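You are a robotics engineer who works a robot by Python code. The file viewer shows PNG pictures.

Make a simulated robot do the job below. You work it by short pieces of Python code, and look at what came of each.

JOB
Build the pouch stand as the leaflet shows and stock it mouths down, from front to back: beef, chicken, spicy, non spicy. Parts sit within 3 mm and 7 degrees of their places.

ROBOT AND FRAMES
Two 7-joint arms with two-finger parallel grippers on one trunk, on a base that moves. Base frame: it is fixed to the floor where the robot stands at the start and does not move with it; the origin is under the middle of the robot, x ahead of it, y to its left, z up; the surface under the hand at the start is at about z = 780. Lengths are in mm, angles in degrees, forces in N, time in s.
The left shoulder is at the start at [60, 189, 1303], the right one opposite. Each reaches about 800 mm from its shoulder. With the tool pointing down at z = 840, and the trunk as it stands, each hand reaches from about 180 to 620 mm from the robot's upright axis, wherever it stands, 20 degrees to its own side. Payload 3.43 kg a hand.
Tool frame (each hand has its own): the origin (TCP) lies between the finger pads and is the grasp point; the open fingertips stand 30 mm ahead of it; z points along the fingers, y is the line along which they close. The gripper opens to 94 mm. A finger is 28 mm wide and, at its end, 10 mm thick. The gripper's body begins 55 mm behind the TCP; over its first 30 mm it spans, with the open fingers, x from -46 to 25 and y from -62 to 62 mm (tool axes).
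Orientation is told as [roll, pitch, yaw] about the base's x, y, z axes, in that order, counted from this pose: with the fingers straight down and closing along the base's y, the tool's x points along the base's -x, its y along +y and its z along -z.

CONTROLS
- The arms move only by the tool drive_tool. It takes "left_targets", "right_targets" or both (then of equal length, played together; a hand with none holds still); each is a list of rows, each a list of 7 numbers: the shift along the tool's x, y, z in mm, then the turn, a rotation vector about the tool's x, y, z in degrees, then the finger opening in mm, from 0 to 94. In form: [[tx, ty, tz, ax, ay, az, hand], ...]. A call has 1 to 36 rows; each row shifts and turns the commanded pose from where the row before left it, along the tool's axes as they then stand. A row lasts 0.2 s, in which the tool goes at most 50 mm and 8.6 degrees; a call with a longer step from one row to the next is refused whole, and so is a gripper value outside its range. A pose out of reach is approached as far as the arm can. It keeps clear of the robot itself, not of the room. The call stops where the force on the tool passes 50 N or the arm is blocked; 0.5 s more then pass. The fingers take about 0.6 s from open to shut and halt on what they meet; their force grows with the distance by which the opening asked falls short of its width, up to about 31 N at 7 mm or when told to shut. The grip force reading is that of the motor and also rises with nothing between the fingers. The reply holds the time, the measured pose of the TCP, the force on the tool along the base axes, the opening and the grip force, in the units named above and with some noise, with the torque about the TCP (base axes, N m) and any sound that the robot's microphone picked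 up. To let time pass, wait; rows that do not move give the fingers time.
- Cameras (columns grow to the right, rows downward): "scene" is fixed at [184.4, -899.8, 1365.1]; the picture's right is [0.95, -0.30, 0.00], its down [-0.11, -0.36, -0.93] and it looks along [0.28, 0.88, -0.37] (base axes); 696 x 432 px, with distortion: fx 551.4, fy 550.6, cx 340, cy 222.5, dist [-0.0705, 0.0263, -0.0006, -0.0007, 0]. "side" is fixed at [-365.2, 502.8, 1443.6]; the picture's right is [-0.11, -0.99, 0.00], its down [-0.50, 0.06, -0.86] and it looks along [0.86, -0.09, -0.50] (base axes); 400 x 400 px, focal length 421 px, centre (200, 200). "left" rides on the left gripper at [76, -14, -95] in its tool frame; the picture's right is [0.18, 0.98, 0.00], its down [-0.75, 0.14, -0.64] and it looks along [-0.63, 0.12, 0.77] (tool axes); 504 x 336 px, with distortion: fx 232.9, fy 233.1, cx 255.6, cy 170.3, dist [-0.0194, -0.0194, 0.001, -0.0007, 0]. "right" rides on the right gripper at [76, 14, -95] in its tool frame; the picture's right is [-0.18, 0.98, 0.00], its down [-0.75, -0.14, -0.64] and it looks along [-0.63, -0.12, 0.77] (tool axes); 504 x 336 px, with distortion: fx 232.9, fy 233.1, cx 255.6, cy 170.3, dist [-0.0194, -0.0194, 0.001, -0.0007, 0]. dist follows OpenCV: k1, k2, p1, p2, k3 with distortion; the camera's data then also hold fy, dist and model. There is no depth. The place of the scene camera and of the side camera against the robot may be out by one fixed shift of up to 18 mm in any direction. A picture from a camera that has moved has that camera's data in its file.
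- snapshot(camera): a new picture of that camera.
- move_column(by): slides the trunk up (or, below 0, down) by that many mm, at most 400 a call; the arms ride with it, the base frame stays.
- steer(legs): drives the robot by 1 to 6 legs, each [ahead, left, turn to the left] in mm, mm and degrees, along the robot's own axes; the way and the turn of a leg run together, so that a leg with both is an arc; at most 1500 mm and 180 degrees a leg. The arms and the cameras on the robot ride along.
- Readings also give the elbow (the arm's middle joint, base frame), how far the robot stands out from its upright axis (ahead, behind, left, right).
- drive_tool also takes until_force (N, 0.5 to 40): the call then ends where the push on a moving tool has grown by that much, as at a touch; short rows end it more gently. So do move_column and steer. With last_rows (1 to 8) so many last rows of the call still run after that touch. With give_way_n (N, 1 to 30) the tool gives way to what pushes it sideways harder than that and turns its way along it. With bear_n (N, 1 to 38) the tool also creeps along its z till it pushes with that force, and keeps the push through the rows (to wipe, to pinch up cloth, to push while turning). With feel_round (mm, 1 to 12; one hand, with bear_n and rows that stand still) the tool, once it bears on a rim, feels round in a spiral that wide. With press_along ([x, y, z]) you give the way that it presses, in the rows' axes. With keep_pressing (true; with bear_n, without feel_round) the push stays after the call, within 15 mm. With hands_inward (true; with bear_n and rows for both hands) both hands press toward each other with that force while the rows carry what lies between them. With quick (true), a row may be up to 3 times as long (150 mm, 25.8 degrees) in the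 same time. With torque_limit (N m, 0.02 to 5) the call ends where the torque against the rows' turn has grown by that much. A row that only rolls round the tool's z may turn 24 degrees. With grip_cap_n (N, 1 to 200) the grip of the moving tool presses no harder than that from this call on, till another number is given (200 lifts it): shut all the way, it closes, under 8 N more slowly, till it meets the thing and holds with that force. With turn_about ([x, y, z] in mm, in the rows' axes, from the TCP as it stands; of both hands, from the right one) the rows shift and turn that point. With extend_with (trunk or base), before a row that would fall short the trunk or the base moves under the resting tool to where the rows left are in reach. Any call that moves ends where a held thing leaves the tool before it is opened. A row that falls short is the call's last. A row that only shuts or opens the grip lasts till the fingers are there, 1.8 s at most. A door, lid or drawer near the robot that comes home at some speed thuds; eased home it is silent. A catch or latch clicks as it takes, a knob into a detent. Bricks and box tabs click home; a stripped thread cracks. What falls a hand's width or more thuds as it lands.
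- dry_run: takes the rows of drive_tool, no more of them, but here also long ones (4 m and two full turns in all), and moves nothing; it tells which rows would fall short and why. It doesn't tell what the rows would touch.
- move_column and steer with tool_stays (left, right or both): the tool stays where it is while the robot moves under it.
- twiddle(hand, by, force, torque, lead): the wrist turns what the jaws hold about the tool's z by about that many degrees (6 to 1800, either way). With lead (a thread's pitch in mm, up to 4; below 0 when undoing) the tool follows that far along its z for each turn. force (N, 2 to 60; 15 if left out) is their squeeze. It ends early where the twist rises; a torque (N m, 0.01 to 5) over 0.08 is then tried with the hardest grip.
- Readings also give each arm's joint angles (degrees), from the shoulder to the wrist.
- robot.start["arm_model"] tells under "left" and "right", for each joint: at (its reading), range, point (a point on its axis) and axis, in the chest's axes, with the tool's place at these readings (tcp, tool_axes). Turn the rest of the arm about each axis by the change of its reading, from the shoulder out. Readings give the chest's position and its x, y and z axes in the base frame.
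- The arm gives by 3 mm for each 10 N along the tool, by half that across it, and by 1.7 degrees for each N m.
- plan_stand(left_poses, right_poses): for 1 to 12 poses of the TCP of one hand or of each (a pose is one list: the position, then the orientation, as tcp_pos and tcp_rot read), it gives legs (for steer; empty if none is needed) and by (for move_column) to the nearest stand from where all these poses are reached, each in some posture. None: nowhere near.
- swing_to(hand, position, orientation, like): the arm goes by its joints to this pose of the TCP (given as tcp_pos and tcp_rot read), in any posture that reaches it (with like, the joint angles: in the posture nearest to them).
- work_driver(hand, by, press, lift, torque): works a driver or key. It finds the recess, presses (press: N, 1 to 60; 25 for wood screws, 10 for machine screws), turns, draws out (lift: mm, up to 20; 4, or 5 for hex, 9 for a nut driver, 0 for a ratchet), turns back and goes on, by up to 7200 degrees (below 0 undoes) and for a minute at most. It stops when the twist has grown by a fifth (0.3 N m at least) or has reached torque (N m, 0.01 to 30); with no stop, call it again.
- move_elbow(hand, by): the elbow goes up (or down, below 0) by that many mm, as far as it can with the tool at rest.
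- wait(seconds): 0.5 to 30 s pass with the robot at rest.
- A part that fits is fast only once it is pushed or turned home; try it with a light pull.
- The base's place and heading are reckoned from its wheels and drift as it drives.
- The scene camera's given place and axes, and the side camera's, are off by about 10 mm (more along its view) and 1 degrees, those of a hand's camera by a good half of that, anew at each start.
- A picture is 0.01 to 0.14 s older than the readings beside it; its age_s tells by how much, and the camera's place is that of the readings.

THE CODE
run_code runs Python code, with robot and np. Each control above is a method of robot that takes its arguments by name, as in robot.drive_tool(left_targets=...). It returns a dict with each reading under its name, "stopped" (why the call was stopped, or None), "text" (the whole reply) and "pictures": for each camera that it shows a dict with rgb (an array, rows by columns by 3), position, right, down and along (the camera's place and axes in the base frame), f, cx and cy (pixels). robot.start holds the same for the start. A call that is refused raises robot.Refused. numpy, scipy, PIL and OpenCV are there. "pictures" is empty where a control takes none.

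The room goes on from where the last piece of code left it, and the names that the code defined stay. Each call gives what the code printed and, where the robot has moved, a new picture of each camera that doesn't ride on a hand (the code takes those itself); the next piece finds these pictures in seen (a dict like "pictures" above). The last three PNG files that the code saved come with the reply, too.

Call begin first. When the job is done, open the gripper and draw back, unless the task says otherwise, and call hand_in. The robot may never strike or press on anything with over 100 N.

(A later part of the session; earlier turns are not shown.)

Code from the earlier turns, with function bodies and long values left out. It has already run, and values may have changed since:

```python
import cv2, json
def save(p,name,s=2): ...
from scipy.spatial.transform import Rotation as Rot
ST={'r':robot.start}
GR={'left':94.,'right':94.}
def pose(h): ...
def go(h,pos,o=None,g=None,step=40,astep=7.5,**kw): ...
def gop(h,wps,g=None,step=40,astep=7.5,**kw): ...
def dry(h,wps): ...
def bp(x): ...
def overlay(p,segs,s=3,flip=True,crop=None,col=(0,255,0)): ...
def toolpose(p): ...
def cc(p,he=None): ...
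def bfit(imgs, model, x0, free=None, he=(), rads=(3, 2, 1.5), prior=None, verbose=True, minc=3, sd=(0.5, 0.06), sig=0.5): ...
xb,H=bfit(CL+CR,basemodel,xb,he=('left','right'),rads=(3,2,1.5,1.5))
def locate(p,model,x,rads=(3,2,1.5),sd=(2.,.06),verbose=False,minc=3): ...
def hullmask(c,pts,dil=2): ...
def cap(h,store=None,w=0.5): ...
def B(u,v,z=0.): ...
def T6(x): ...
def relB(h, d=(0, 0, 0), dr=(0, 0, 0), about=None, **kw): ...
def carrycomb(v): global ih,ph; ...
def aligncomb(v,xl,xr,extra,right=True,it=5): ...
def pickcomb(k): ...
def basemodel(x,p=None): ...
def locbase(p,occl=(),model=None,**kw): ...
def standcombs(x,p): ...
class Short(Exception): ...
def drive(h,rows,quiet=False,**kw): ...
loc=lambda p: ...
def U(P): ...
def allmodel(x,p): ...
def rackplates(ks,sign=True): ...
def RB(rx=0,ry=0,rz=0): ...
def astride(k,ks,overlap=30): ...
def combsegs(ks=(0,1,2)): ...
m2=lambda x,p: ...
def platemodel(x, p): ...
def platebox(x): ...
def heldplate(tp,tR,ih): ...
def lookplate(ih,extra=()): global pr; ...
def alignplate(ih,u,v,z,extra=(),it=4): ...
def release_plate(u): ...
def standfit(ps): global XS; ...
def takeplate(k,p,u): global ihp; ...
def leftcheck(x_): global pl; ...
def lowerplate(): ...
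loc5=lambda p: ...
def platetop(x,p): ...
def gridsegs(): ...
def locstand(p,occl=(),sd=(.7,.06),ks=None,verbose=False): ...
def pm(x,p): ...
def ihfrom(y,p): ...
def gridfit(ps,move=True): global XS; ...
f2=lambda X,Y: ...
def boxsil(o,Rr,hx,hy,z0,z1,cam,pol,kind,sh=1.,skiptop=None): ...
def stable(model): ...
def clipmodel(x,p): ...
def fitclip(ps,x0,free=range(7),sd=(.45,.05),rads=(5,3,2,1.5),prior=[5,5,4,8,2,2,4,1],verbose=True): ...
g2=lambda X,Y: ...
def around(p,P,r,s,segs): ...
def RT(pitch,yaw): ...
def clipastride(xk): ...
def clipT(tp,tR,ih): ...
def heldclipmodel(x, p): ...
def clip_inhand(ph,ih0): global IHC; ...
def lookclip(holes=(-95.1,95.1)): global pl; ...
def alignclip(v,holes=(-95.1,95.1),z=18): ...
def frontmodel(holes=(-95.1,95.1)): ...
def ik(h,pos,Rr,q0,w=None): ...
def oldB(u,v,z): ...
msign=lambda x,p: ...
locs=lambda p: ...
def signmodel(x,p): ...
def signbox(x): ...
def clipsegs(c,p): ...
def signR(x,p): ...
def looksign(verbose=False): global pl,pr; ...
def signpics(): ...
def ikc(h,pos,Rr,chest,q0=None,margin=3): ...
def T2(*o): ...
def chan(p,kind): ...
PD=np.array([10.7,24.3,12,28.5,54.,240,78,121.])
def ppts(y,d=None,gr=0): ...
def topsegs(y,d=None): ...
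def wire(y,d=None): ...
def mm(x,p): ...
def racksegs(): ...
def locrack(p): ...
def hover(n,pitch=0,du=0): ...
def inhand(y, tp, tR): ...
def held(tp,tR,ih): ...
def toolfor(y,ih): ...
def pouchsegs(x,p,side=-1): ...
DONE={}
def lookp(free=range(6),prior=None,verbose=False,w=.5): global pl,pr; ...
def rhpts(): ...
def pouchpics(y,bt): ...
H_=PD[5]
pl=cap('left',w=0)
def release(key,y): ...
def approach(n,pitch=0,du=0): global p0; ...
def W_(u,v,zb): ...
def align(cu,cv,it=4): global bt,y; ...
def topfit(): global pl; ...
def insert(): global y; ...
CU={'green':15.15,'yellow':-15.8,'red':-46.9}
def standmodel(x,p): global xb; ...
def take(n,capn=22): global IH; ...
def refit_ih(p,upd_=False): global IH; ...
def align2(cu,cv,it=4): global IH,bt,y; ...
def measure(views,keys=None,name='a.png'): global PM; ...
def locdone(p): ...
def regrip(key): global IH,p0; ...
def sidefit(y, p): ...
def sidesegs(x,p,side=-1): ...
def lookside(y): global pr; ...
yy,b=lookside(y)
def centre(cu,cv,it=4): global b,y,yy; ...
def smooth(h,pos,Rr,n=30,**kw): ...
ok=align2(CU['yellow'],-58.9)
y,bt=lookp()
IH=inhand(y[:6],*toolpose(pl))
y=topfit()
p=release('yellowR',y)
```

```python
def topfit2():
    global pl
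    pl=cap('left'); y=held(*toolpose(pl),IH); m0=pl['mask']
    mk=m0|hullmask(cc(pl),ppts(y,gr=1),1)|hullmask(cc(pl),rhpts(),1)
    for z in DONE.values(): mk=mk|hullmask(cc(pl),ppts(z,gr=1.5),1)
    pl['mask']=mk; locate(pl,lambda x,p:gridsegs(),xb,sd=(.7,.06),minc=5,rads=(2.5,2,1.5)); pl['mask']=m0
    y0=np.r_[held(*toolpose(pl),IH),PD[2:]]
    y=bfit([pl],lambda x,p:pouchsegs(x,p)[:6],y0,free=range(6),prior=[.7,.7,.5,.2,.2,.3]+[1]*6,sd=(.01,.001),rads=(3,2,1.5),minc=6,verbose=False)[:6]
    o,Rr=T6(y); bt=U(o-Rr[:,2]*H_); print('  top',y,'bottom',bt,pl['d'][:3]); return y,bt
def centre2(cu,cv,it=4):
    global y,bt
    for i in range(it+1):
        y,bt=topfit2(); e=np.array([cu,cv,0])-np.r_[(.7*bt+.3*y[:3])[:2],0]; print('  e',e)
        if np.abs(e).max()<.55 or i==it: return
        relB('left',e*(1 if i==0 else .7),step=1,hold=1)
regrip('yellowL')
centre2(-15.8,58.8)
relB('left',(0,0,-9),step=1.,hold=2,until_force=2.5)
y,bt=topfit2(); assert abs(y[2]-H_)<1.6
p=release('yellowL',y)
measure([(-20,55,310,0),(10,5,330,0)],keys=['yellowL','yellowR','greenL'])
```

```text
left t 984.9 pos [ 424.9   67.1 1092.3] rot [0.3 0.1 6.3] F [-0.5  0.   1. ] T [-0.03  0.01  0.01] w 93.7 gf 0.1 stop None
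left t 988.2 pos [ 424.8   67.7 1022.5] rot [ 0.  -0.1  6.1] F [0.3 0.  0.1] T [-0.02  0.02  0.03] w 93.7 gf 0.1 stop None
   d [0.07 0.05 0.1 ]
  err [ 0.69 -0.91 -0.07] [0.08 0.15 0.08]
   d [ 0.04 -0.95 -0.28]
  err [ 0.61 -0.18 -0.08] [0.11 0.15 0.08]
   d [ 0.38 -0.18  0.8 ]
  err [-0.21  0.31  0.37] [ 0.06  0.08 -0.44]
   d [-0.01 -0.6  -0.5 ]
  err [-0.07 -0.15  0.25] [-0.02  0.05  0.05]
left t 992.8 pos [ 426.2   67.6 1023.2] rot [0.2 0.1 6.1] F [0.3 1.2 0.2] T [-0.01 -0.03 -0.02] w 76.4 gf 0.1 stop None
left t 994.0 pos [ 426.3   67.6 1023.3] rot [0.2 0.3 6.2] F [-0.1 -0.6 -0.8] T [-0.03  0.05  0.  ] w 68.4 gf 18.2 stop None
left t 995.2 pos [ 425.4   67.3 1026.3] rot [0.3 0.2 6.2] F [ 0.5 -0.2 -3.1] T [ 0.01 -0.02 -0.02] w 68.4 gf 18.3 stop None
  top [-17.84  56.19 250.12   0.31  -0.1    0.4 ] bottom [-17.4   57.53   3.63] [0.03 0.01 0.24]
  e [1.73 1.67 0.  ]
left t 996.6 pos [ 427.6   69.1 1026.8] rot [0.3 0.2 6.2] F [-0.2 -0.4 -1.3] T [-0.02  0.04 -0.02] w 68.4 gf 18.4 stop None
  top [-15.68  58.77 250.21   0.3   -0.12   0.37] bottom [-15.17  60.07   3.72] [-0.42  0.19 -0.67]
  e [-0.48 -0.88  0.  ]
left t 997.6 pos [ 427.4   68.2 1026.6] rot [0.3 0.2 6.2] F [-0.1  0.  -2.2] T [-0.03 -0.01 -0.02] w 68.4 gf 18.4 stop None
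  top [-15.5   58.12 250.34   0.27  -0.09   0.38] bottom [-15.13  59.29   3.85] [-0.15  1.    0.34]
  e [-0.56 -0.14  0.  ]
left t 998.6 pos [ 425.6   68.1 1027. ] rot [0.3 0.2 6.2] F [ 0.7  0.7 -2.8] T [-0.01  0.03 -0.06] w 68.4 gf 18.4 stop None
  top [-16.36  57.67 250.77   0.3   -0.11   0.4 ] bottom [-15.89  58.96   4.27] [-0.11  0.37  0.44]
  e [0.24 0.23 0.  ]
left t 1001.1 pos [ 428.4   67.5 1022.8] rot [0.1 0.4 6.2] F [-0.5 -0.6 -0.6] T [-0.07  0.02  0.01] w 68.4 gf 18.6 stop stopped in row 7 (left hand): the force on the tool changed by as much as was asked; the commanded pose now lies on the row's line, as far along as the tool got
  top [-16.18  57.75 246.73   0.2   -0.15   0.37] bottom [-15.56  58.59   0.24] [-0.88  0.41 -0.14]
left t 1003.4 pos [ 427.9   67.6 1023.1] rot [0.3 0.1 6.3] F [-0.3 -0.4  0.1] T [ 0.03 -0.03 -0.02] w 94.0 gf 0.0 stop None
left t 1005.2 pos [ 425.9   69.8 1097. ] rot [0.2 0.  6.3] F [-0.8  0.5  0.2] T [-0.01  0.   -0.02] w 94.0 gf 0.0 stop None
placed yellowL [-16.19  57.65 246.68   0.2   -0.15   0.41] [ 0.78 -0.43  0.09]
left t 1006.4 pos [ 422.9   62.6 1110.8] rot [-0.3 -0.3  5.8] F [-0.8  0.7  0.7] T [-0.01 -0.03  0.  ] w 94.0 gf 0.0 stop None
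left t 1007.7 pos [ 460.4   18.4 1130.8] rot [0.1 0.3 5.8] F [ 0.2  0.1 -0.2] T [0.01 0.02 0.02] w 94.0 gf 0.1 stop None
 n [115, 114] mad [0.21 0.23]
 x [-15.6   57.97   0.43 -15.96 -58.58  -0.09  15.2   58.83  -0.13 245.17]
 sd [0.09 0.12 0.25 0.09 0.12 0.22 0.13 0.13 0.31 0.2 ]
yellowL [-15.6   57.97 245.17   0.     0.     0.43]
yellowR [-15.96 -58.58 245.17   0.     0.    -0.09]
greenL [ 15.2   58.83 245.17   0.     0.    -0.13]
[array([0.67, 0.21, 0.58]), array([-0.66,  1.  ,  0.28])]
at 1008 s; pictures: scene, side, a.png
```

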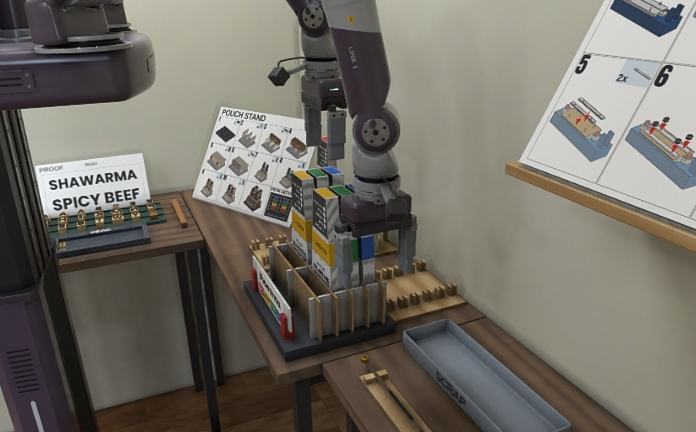

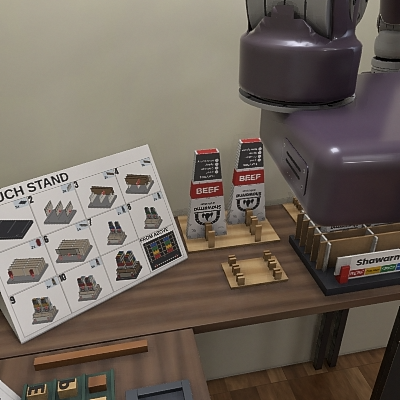

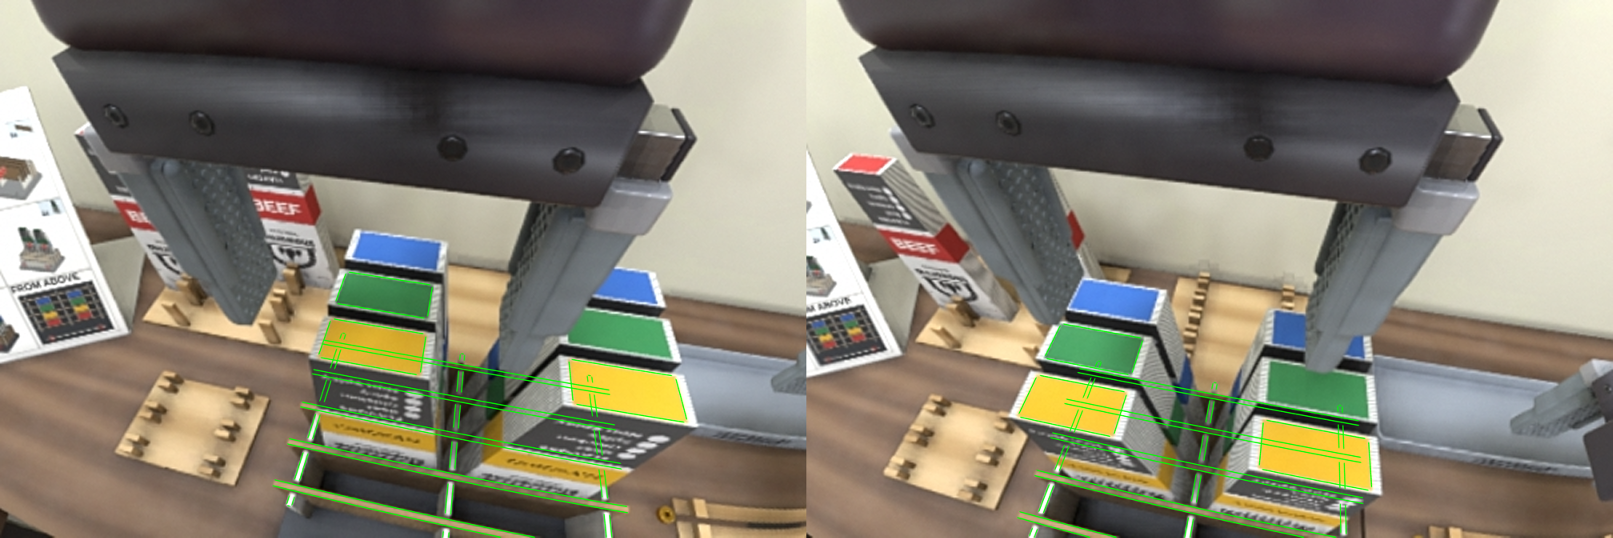

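```python
for k in DONE: DONE[k][2]=H_
go('right',B(-37,-178,235),RB(0,0,90))
G2,Rr=hover('R2'); G1,_r=hover('L1')
_=dry('left',[(G2+[0,0,90],Rr),(G2,Rr),(G2+[0,0,126],Rr)])
r=dry('left',[(G1+[0,0,90],Rr),(G1,Rr),(G1+[0,0,126],Rr),(B(-80,300,332),Rr),(B(-80,58,332),Rr),(B(-47,58,222),Rr)])
if 'every row is in reach' in r['text']:
    approach('L1')
    p=take('L1'); refit_ih(p)
    wp=[W_(152,348,110),W_(-78,300,110),W_(-78,58.5,110),W_(-48,58.5,110)]
    gop('left',wp,step=20)
    ok=align(CU['red'],58.6); print(ok); pouchpics(y,bt)
    save(overlay(pl,gridsegs()+wire(y[:6]),2),'b.png',1)
```

```text
right t 1009.0 pos [ 428.5 -170.8 1035.9] rot [-0.2  0.2 95.9] F [0.1 0.4 0.3] T [0.01 0.04 0.01] w 93.9 gf 0.1 stop None
every row is in reach
every row is in reach
left t 1012.6 pos [ 568.3  374.6 1077.6] rot [0.1 0.2 5.8] F [ 0.4 -0.4  0.7] T [ 0.    0.   -0.02] w 94.0 gf 0.1 stop None
   d [-1.25  0.93 -0.36]
  err [ 1.2   0.3  -2.58] [-0.06 -0.11 -0.05]
   d [-1.59  0.23 -0.15]
  err [-0.57 -0.18  0.34] [-0.07 -0.16 -0.08]
left t 1017.7 pos [ 566.1  375.1 1007.6] rot [-0.1 -0.2  5.8] F [ 0.   0.4 -0.2] T [-0.02 -0.01  0.  ] w 94.0 gf 0.0 stop None
   d [ 0.07 -0.51  0.32]
  err [1.52 0.76 1.02] [ 0.11  0.2  -0.06]
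   d [-0.04  0.35 -0.35]
  err [ 0.8  -0.09 -0.14] [ 0.11  0.24 -0.05]
   d [-0.62  0.46 -1.07]
  err [-0.66  0.31 -0.23] [-0.04 -0.31  0.48]
   d [-0.66  1.41 -0.55]
  err [ 0.06 -0.05  0.77] [ 0.04  0.14 -0.03]
[4.7, 69.3, 23.3, 56.5, 0.2, 30.7, 1.2]
left t 1022.1 pos [ 568.7  373.9 1008.7] rot [-0.1  0.2  5.6] F [ 0.4 -0.7 -1. ] T [ 0.01 -0.01  0.02] w 76.0 gf 0.1 stop None
left t 1023.3 pos [ 568.7  374.2 1008.6] rot [-0.1  0.2  5.6] F [-0.2 -0.4 -0.6] T [-0.04 -0.02  0.  ] w 68.2 gf 19.3 stop None
left t 1026.1 pos [ 567.6  375.2 1069.4] rot [-0.1  0.3  5.6] F [ 1.3 -0.4 -1.5] T [-0.04 -0.04  0.01] w 68.2 gf 19.1 stop None
[0.11, -0.23, -2.14]
  shift in hand [-0.55 -0.41  0.25 -0.12 -0.52  0.03]
left t 1034.0 pos [ 396.2   63.7 1128.8] rot [ 0.4 -0.4  6.2] F [-0.3  0.2 -2.7] T [ 0.01  0.   -0.01] w 68.2 gf 19.2 stop None
  top [-47.49  56.58 353.69   0.47  -0.68   0.4 ] bottom [-44.58  58.62 107.22] (by hand [-46.07  59.06 107.06] ) d [-0.41  0.45 -0.33] [-0.47 -0.36  0.47]
left t 1035.9 pos [ 394.6   65.9 1107.9] rot [ 0.2 -0.1  5.8] F [ 0.8 -0.5 -2.6] T [ 0.03  0.01 -0.02] w 68.2 gf 19.6 stop None
  top [-48.13  57.73 332.58   0.12  -0.43  -0.13] bottom [-46.29  58.24  86.09] (by hand [-47.77  58.96  85.95] ) d [-0.08 -0.87  0.27] [-0.4   0.03 -0.01]
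left t 1037.2 pos [ 395.9   65.6 1108. ] rot [-0.3  0.2  5.8] F [ 0.1  0.7 -2.1] T [0.01 0.01 0.02] w 68.2 gf 19.3 stop None
  top [-46.96  58.33 331.84  -0.29  -0.1   -0.23] bottom [-46.54  57.08  85.34] (by hand [-48.    57.62  85.18] ) d [-0.21  0.19 -0.17] [-0.61 -0.43  0.62]
left t 1038.3 pos [ 394.7   67.3 1107.7] rot [-0.3  0.2  5.8] F [ 0.8 -0.2 -2.5] T [-0.01  0.04  0.03] w 68.2 gf 19.2 stop None
  top [-47.97  59.69 332.9   -0.36  -0.15  -0.17] bottom [-47.33  58.15  86.4 ] (by hand [-48.9   58.82  86.26] ) d [ 0.32 -0.14 -0.04] [-0.41  0.04 -0.12]
True
at 1039 s; pictures: scene, side, a.png, b.png
```

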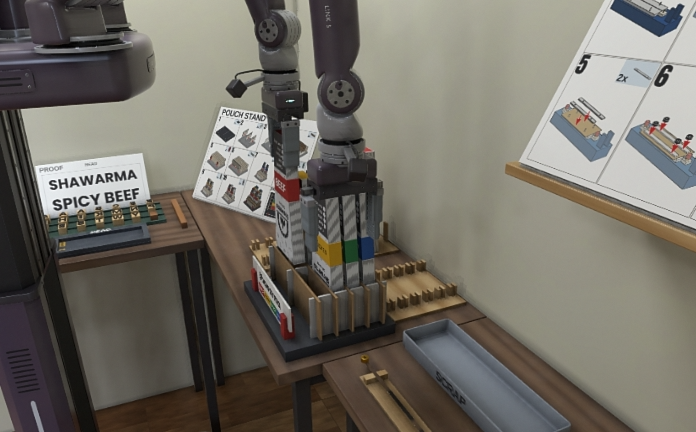

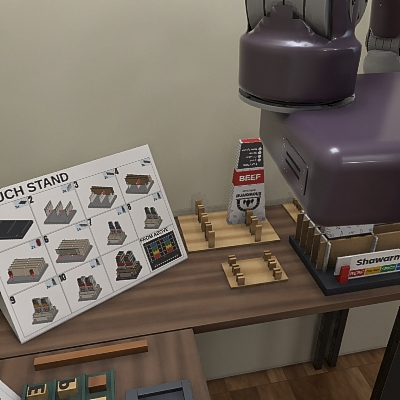

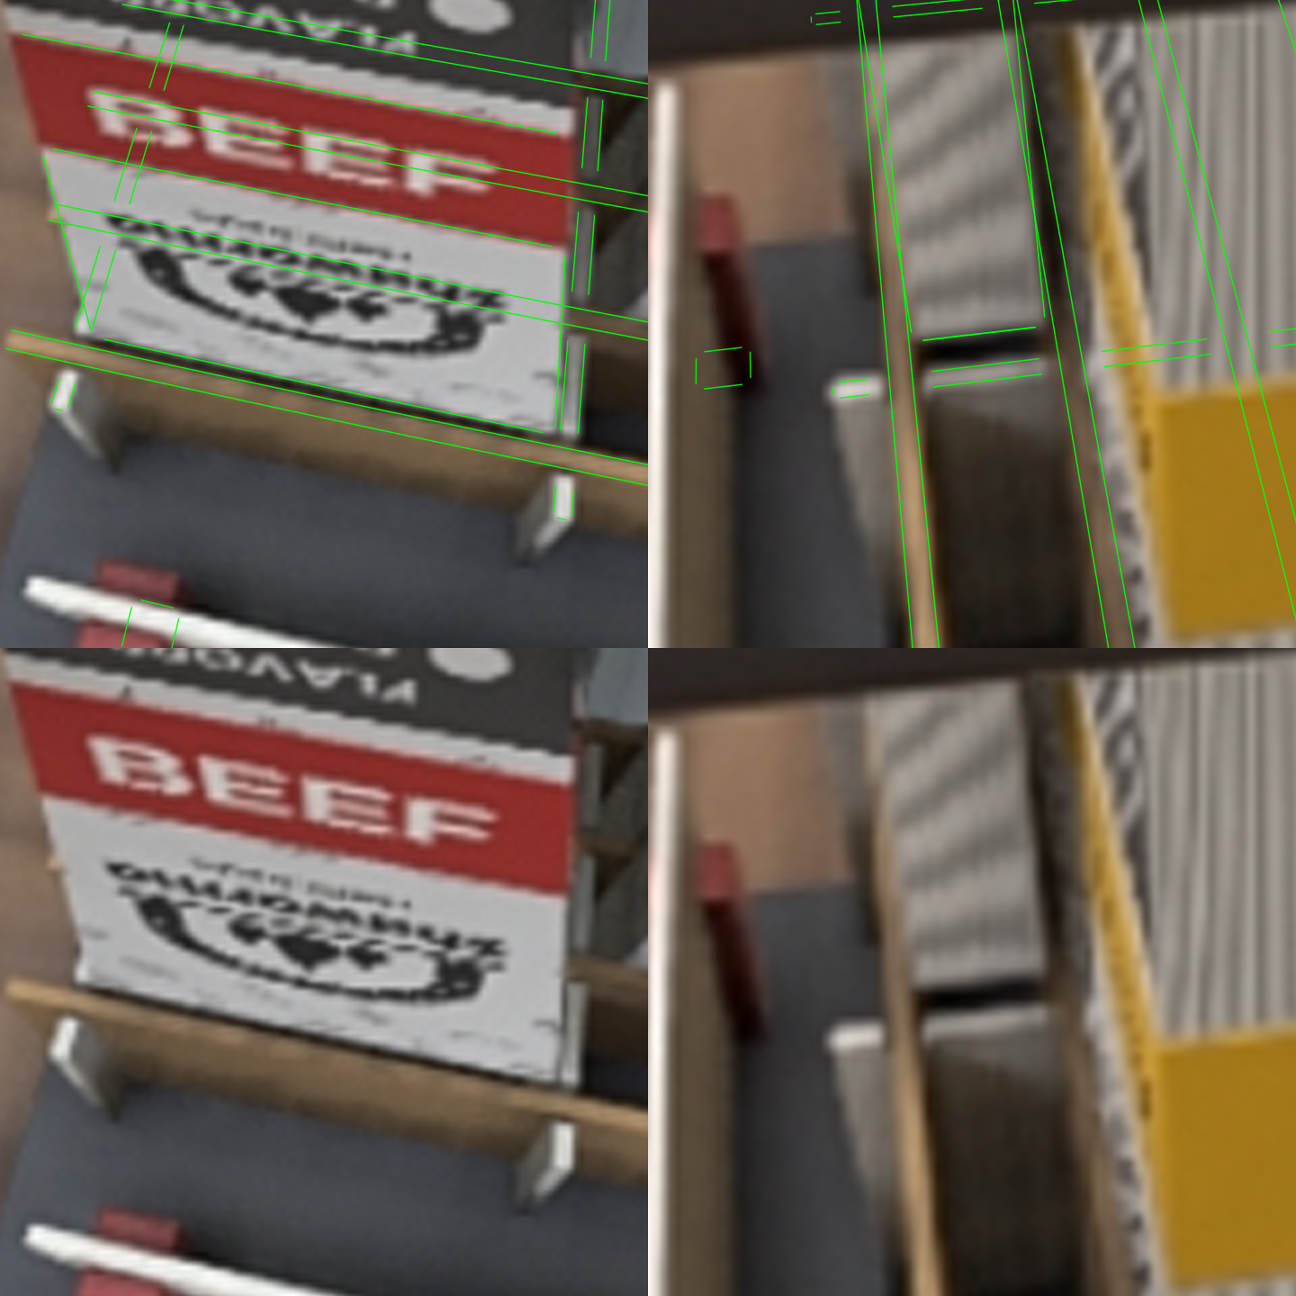

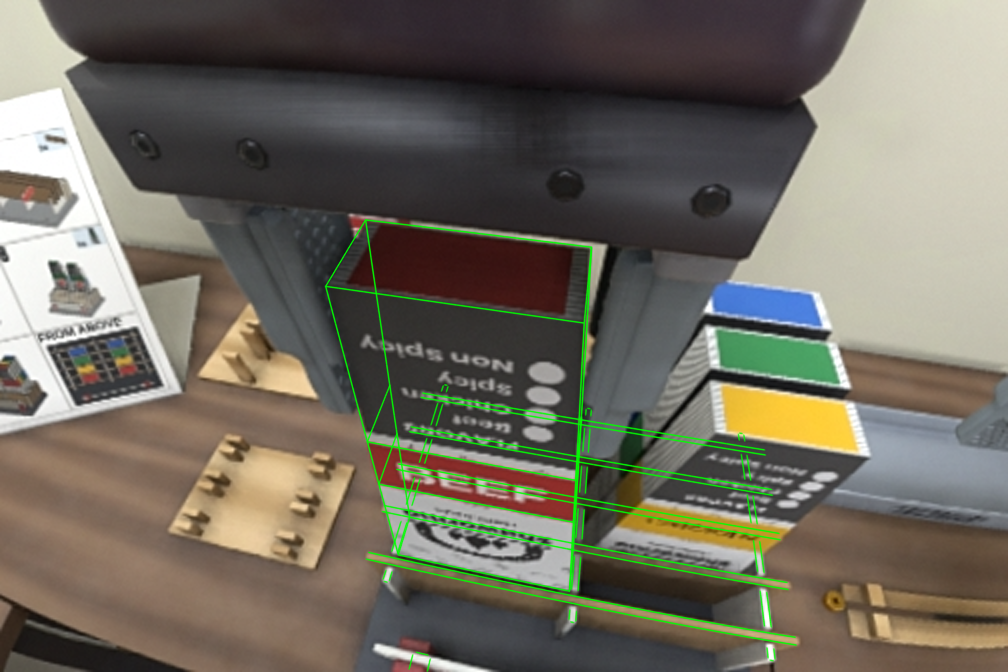

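```python
def insert2(cu,cv,side=True):
    global IH,y,bt
    IH=inhand(y[:6],*toolpose(pl))
    relB('left',(0,0,-16),step=2,hold=1,until_force=2); assert not ST['r']['stopped']
    y,bt=lookp()
    relB('left',((cu-bt[0])*.7,(cv-bt[1])*.7,-(y[2]-H_-5)),step=4,hold=1,until_force=2.5); assert not ST['r']['stopped']
    centre2(cu,cv); lookside(y)
    relB('left',(0,0,-9),step=1.,hold=2,until_force=2.5)
    y,bt=topfit2(); assert abs(y[2]-H_)<1.6
insert2(-46.8,58.8)
p=release('redL',y); yy,a=lookside(DONE['redL']); save(np.hstack([a,cv2.resize(overlay(p,wire(DONE['redL']),2),(1080,720))]),'a.png',.8)
go('right',B(-37,-228,190),RB(0,0,90))
approach('R2')
```

```text
left t 1040.9 pos [ 393.9   67.6 1092.7] rot [-0.2  0.3  5.8] F [ 0.1  0.1 -2.6] T [-0.02  0.01 -0.01] w 68.2 gf 19.5 stop None
  top [-50.14  59.69 319.42  -0.23  -0.77  -0.22] bottom [-46.83  58.69  72.94] (by hand [-47.82  58.86  70.47] ) d [ 0.5   0.16 -0.23] [-0.38 -0.22  0.33]
left t 1045.4 pos [ 395.3   66.2 1025.3] rot [-0.2  0.3  5.8] F [ 0.3  0.  -2.5] T [ 0.   -0.01 -0.03] w 68.2 gf 19.5 stop None
  top [-47.9   59.31 248.62  -0.24  -0.06  -0.13] bottom [-47.64  58.29   2.13] [ 0.13 -0.11 -0.51]
  e [0.92 0.2  0.  ]
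left t 1046.6 pos [ 395.5   66.9 1024.1] rot [-0.2  0.3  5.8] F [-0.3  0.  -2.3] T [0.03 0.02 0.  ] w 68.2 gf 19.5 stop None
  top [-46.83  59.83 248.38  -0.29  -0.02  -0.13] bottom [-46.74  58.6    1.89] [ 0.34 -0.03 -0.24]
  e [-0.03 -0.17  0.  ]
  side u -46.10909846518369 [-0.23 -0.09  0.17]
left t 1048.5 pos [ 394.9   67.7 1023. ] rot [-0.2  0.3  5.8] F [ 0.1  0.  -1.8] T [ 0.01 -0.03 -0.02] w 68.2 gf 18.9 stop stopped in row 4 (left hand): the force on the tool changed by as much as was asked; the commanded pose now lies on the row's line, as far along as the tool got
  top [-47.27  59.57 246.43  -0.24  -0.12  -0.2 ] bottom [-46.77  58.54  -0.07] [-0.   -0.14 -0.22]
left t 1051.1 pos [ 395.3   66.8 1022.6] rot [0.  0.  5.7] F [-0.4  0.  -0.5] T [-0.02 -0.01  0.  ] w 94.0 gf 0.1 stop None
left t 1053.1 pos [ 395.1   66.6 1097.8] rot [0.  0.  5.7] F [ 0.7 -0.2  0.6] T [-0.02 -0.03 -0.03] w 94.0 gf 0.1 stop None
placed redL [-47.23  58.9  246.43  -0.24  -0.12  -0.35] [0.59 0.35 0.11]
  side u -46.84588826200833 [-0.3  -0.45  0.6 ]
right t 1054.6 pos [ 434.4 -217.1  993.1] rot [ 0.1  0.  96.1] F [-0.2 -0.2 -0.5] T [0. 0. 0.] w 93.9 gf 0.0 stop None
left t 1057.2 pos [ 624.6  253.5 1073.3] rot [-0.1  0.3  5.8] F [-0.2 -0.1 -0.2] T [0.01 0.01 0.  ] w 94.0 gf 0.0 stop None
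   d [-0.34  0.72 -0.48]
  err [-0.51  0.55  2.35] [ 0.18 -0.27 -0.27]
left t 1060.9 pos [ 622.8  254.1 1008.8] rot [-0.1  0.4  5.3] F [ 0.6 -0.8 -0.7] T [-0.01  0.05 -0.02] w 94.0 gf 0.0 stop None
   d [ 0.76  1.37 -0.58]
  err [ 0.84 -0.6   0.13] [ 0.12 -0.35  0.28]
   d [ 0.35  1.29 -0.38]
  err [ 0.24  0.36 -0.53] [-0.25  0.17  0.26]
[-8.9, 85.4, 12.2, 34.5, -0.3, 47.6, 14.7]
at 1063 s; pictures: scene, side, a.png, b.png
```

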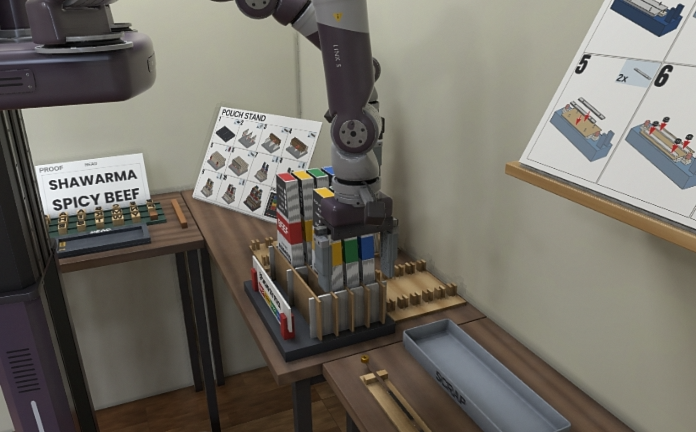

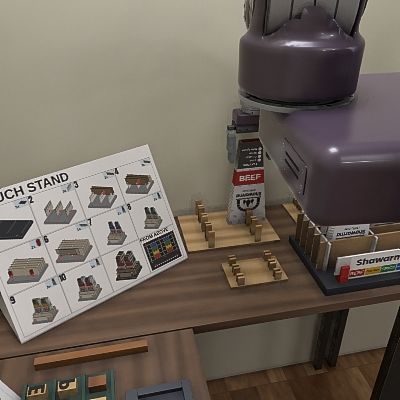

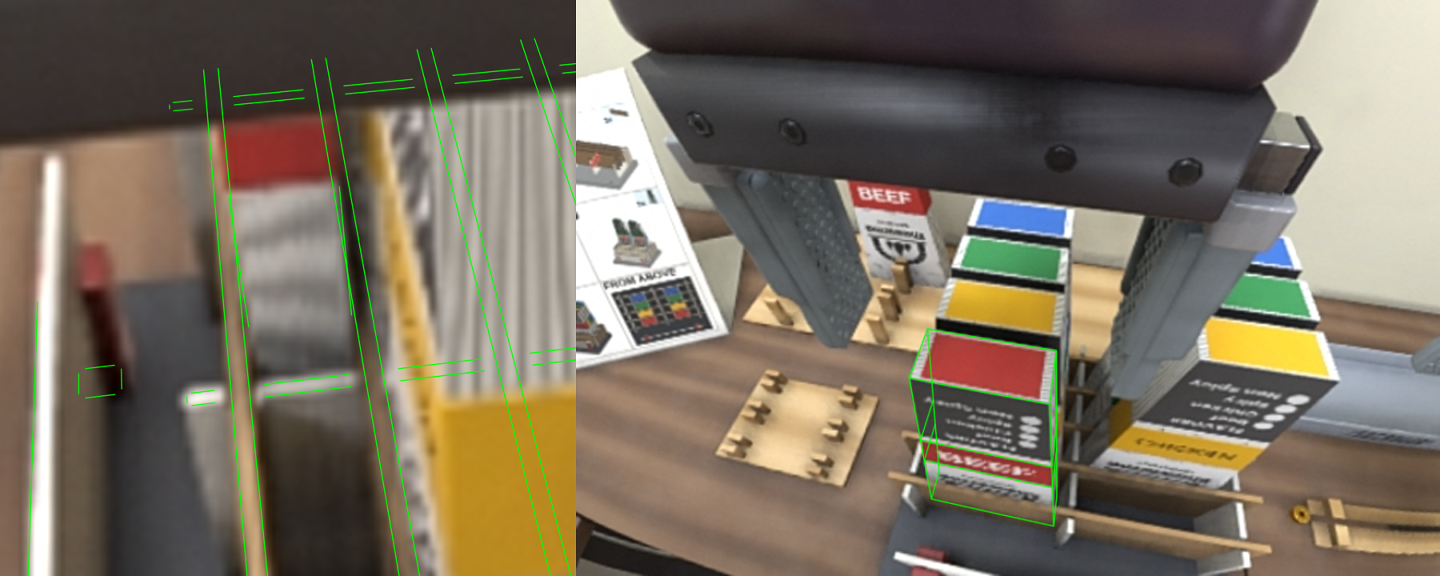

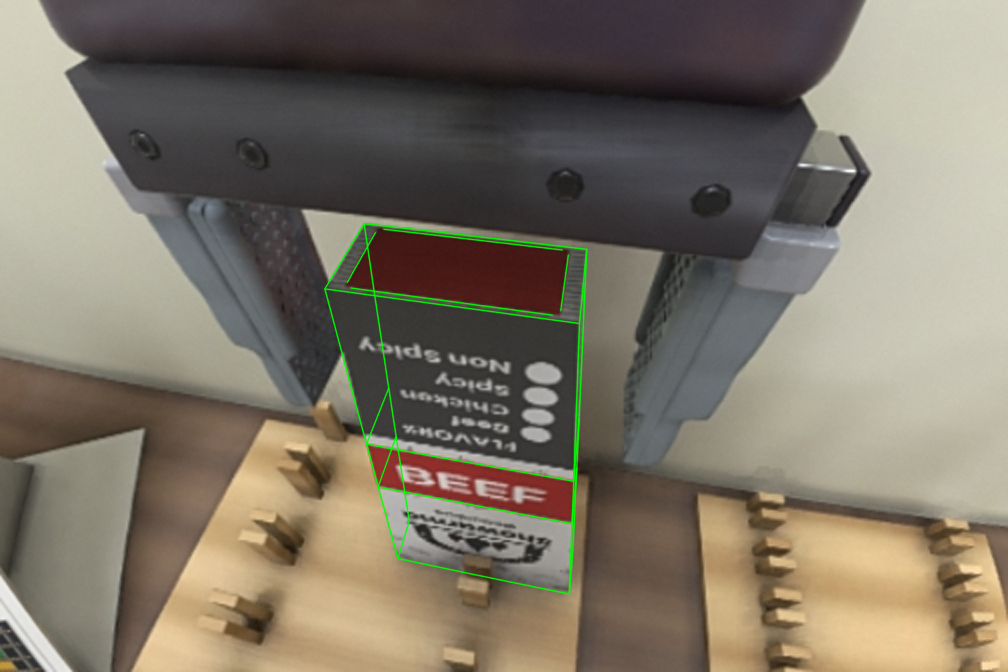

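```python
p=take('R2'); refit_ih(p)
wp=[W_(190,223,110),W_(-92,223,110),W_(-92,-59,110),W_(-48,-59,110)]
r=dry('left',wp); assert 'every row is in reach' in r['text']
gop('left',wp[:2],step=20); gop('left',wp[2:],step=20)
ok=align(CU['red'],-58.9); print(ok); pouchpics(y,bt)
save(overlay(pl,gridsegs()+wire(y[:6]),2),'b.png',1)
```

```text
left t 1064.1 pos [ 622.7  252.9 1009.3] rot [ 0.2 -0.7  5.8] F [-0.4  0.4  0. ] T [-0.01 -0.01 -0.01] w 75.9 gf 0.1 stop None
left t 1065.4 pos [ 621.7  253.5 1009.9] rot [ 0.1 -0.6  5.8] F [-0.1  0.1  0.1] T [-0.09  0.04  0.02] w 67.9 gf 18.7 stop None
left t 1068.5 pos [ 621.8  252.6 1068.9] rot [ 0.2 -0.4  5.8] F [ 0.9  0.  -2.2] T [0.04 0.   0.04] w 67.9 gf 18.7 stop None
[-0.2, -0.25, -1.79]
  shift in hand [ 0.52 -0.82  0.39 -0.03 -0.01 -0.27]
every row is in reach
left t 1073.4 pos [ 334.7  227.  1135.8] rot [0.4 0.1 5.3] F [ 0.2  0.4 -1.1] T [ 0.04  0.04 -0.03] w 67.9 gf 18.7 stop None
left t 1077.4 pos [ 407.7  -54.7 1134.1] rot [ 0.  -0.4  5.9] F [ 0.   0.3 -2.6] T [-0.02  0.01  0.  ] w 67.9 gf 18.5 stop None
  top [-47.3  -61.86 357.65  -0.    -0.13   0.22] bottom [-46.74 -61.88 111.15] (by hand [-47.09 -61.86 110.84] ) d [-0.13 -0.05  0.25] [ 0.4  -0.1  -0.57]
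left t 1079.4 pos [ 404.8  -50.6 1110. ] rot [ 0.1 -0.4  5.9] F [ 0.2 -0.2 -1.8] T [ 0.   -0.02  0.02] w 67.9 gf 18.4 stop None
  top [-47.45 -58.28 333.34  -0.1   -0.11   0.42] bottom [-46.99 -58.7   86.84] (by hand [-47.47 -58.52  87.05] ) d [0.75 0.05 0.2 ] [ 0.66 -0.03 -0.78]
True
at 1080 s; pictures: scene, side, a.png, b.png
```

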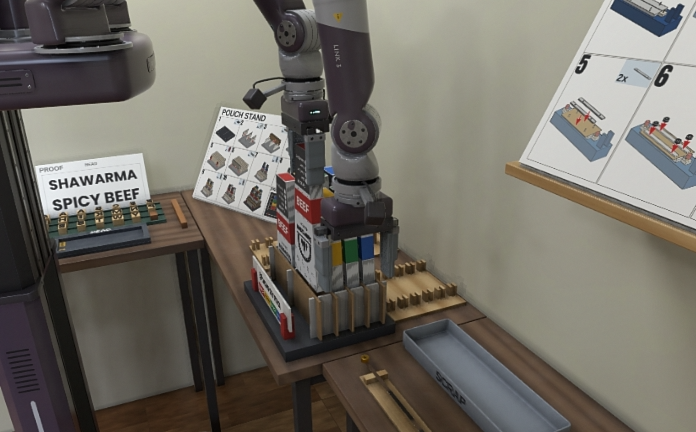

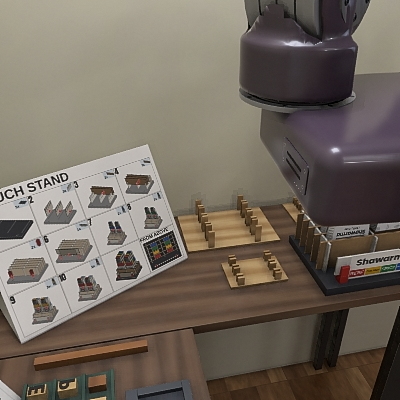

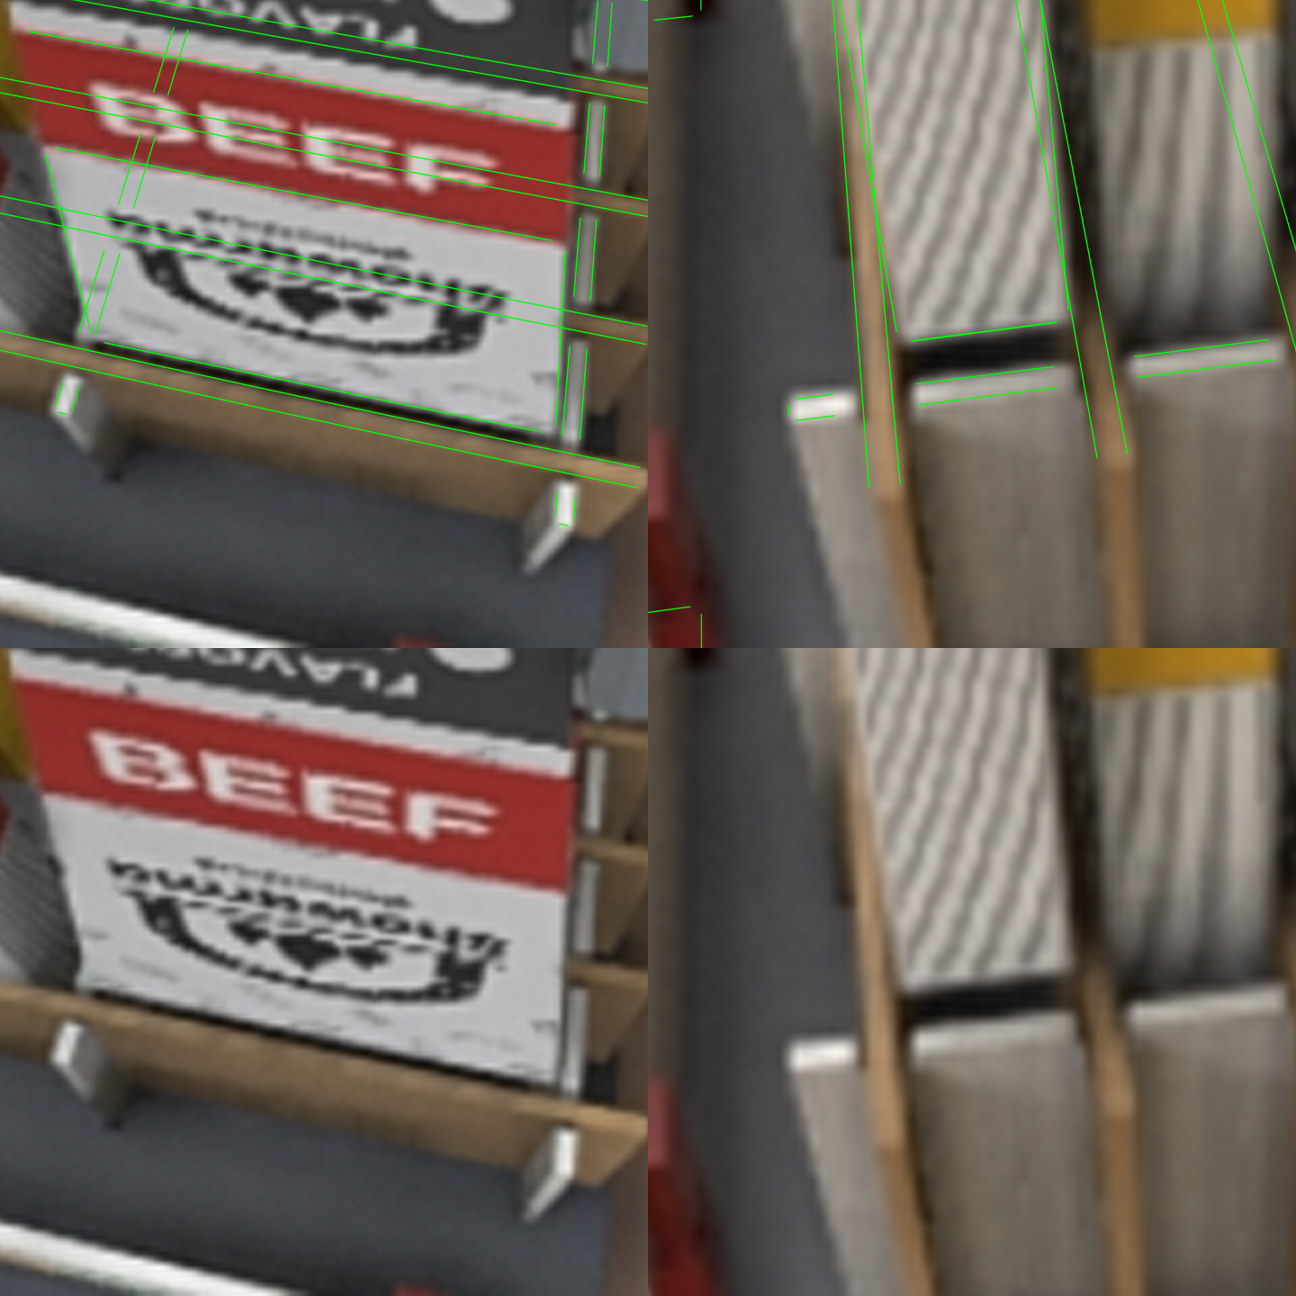

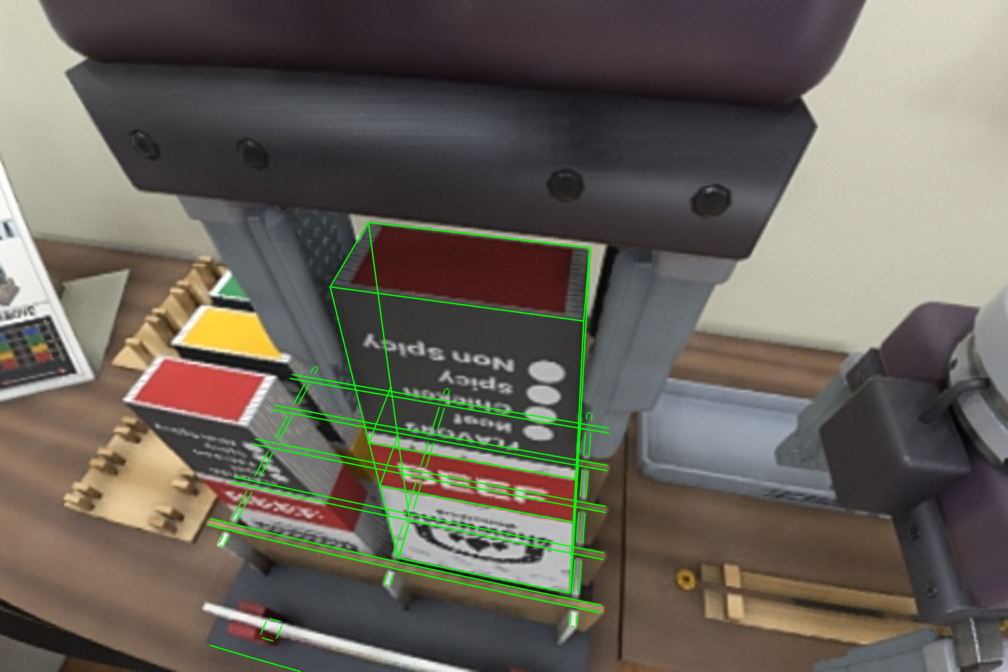

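```python
insert2(-46.8,-59)
p=release('redR',y); yy,a=lookside(DONE['redR'])
measure([(-40,-55,315,0),(-40,58,315,0),(-60,0,335,0),(0,5,335,0)])
```

```text
left t 1081.9 pos [ 405.   -50.1 1093.1] rot [ 0.  -0.4  5.9] F [-0.3 -0.3 -2.9] T [ 0.03 -0.02  0.01] w 67.9 gf 18.4 stop None
  top [-48.32 -58.21 318.41  -0.03  -0.48   0.2 ] bottom [-46.24 -58.32  71.91] (by hand [-46.65 -58.47  70.3 ] ) d [ 0.38 -0.13  0.67] [ 0.52 -0.1  -0.53]
left t 1086.2 pos [ 404.   -51.2 1027.5] rot [ 0.1 -0.4  5.9] F [-0.1  0.1 -1.5] T [-0.02  0.   -0.05] w 67.9 gf 19.0 stop None
  top [-48.62 -58.13 251.56  -0.02  -0.09   0.12] bottom [-48.23 -58.21   5.06] [0.38 0.52 0.2 ]
  e [ 1.54 -0.81  0.  ]
left t 1087.4 pos [ 406.5  -51.6 1027.9] rot [ 0.  -0.4  5.9] F [-0.1  0.3 -2.2] T [ 0.03 -0.03  0.01] w 67.9 gf 18.7 stop None
  top [-47.35 -59.47 251.1   -0.04  -0.07   0.15] bottom [-47.07 -59.64   4.6 ] [0.1  0.05 0.2 ]
  e [0.35 0.59 0.  ]
left t 1088.4 pos [ 406.4  -51.5 1027.8] rot [ 0.  -0.4  5.9] F [ 0.1 -0.7 -2.6] T [ 0.   -0.01  0.  ] w 67.9 gf 18.9 stop None
  top [-47.31 -59.49 251.19  -0.03  -0.05   0.16] bottom [-47.08 -59.64   4.69] [0.08 0.03 0.29]
  e [0.35 0.59 0.  ]
left t 1089.5 pos [ 405.4  -50.  1028.7] rot [ 0.  -0.4  5.9] F [ 0.6  0.  -1.7] T [-0.01  0.    0.02] w 67.9 gf 18.8 stop None
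  top [-47.05 -58.57 251.38   0.    -0.06   0.14] bottom [-46.81 -58.56   4.88] [ 0.23 -0.19 -0.01]
  e [ 0.08 -0.44  0.  ]
  side u -45.86160371646006 [ 0.42  0.02 -0.66]
left t 1091.8 pos [ 406.1  -50.3 1023.7] rot [ 0.1 -0.4  5.9] F [ 0.1 -0.3 -2. ] T [ 0.01  0.03 -0.01] w 67.9 gf 18.7 stop stopped in row 6 (left hand): the force on the tool changed by as much as was asked; the commanded pose now lies on the row's line, as far along as the tool got
  top [-47.26 -58.33 246.98  -0.04  -0.06   0.15] bottom [-46.99 -58.5    0.48] [ 0.42 -0.4   0.58]
left t 1094.3 pos [ 407.1  -51.2 1023. ] rot [ 0.2 -0.2  5.7] F [ 0.9 -0.3  0.8] T [ 0.01 -0.04 -0.03] w 94.4 gf 0.0 stop None
left t 1096.3 pos [ 405.6  -52.  1099.5] rot [ 0.2 -0.2  5.7] F [-0.8  0.   0.2] T [ 0.02 -0.01 -0.01] w 94.4 gf 0.1 stop None
placed redR [-47.24 -58.18 247.17  -0.04  -0.06  -0.03] [0.99 0.79 0.46]
  side u -46.440103759375226 [ 0.4  -0.14 -0.6 ]
left t 1097.5 pos [ 415.2  -46.2 1115.5] rot [-0.1  0.   5.7] F [-0.4 -0.1 -0.6] T [-0.02  0.03  0.02] w 94.4 gf 0.0 stop None
left t 1099.2 pos [ 402.2   65.1 1116.7] rot [-0.1  0.   5.7] F [-1.1  0.1 -0.3] T [ 0.    0.02 -0.01] w 94.4 gf 0.0 stop None
left t 1100.7 pos [ 388.6    7.5 1136.1] rot [0.  0.1 6.3] F [ 0.3  0.  -1.2] T [ 0.01 -0.02  0.01] w 94.4 gf 0.0 stop None
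left t 1102.1 pos [ 448.9   18.7 1136.7] rot [-0.2 -0.1  5.7] F [0.1 0.3 1. ] T [-0.02  0.01  0.03] w 94.4 gf 0.1 stop None
 n [189, 236, 175, 245] mad [0.25 0.13 0.15 0.16]
 x [ 46.74  58.01   0.25  46.04 -59.55   0.28  14.71  58.57  -0.15  14.27 -59.01  -0.08 -16.32 -58.01  -0.03 -15.91  57.8    0.32 -46.99  59.08  -0.15
 -46.89 -58.17  -0.07 246.09]
 sd [0.12 0.14 0.37 0.14 0.14 0.43 0.09 0.14 0.3  0.09 0.1  0.27 0.06 0.08 0.2  0.07 0.1  0.24 0.05 0.08 0.18 0.05 0.07 0.16 0.09]
blueL [ 46.74  58.01 246.09   0.     0.     0.25]
blueR [ 46.04 -59.55 246.09   0.     0.     0.28]
greenL [ 14.71  58.57 246.09   0.     0.    -0.15]
greenR [ 14.27 -59.01 246.09   0.     0.    -0.08]
yellowR [-16.32 -58.01 246.09   0.     0.    -0.03]
yellowL [-15.91  57.8  246.09   0.     0.     0.32]
redL [-46.99  59.08 246.09   0.     0.    -0.15]
redR [-46.89 -58.17 246.09   0.     0.    -0.07]
[array([ 0.39,  0.6 , -0.02]), array([-0.42,  0.41, -0.29]), array([0.  , 0.06, 0.23]), array([-0.59,  0.18, -0.01])]
at 1103 s; pictures: scene, side, a.png
```

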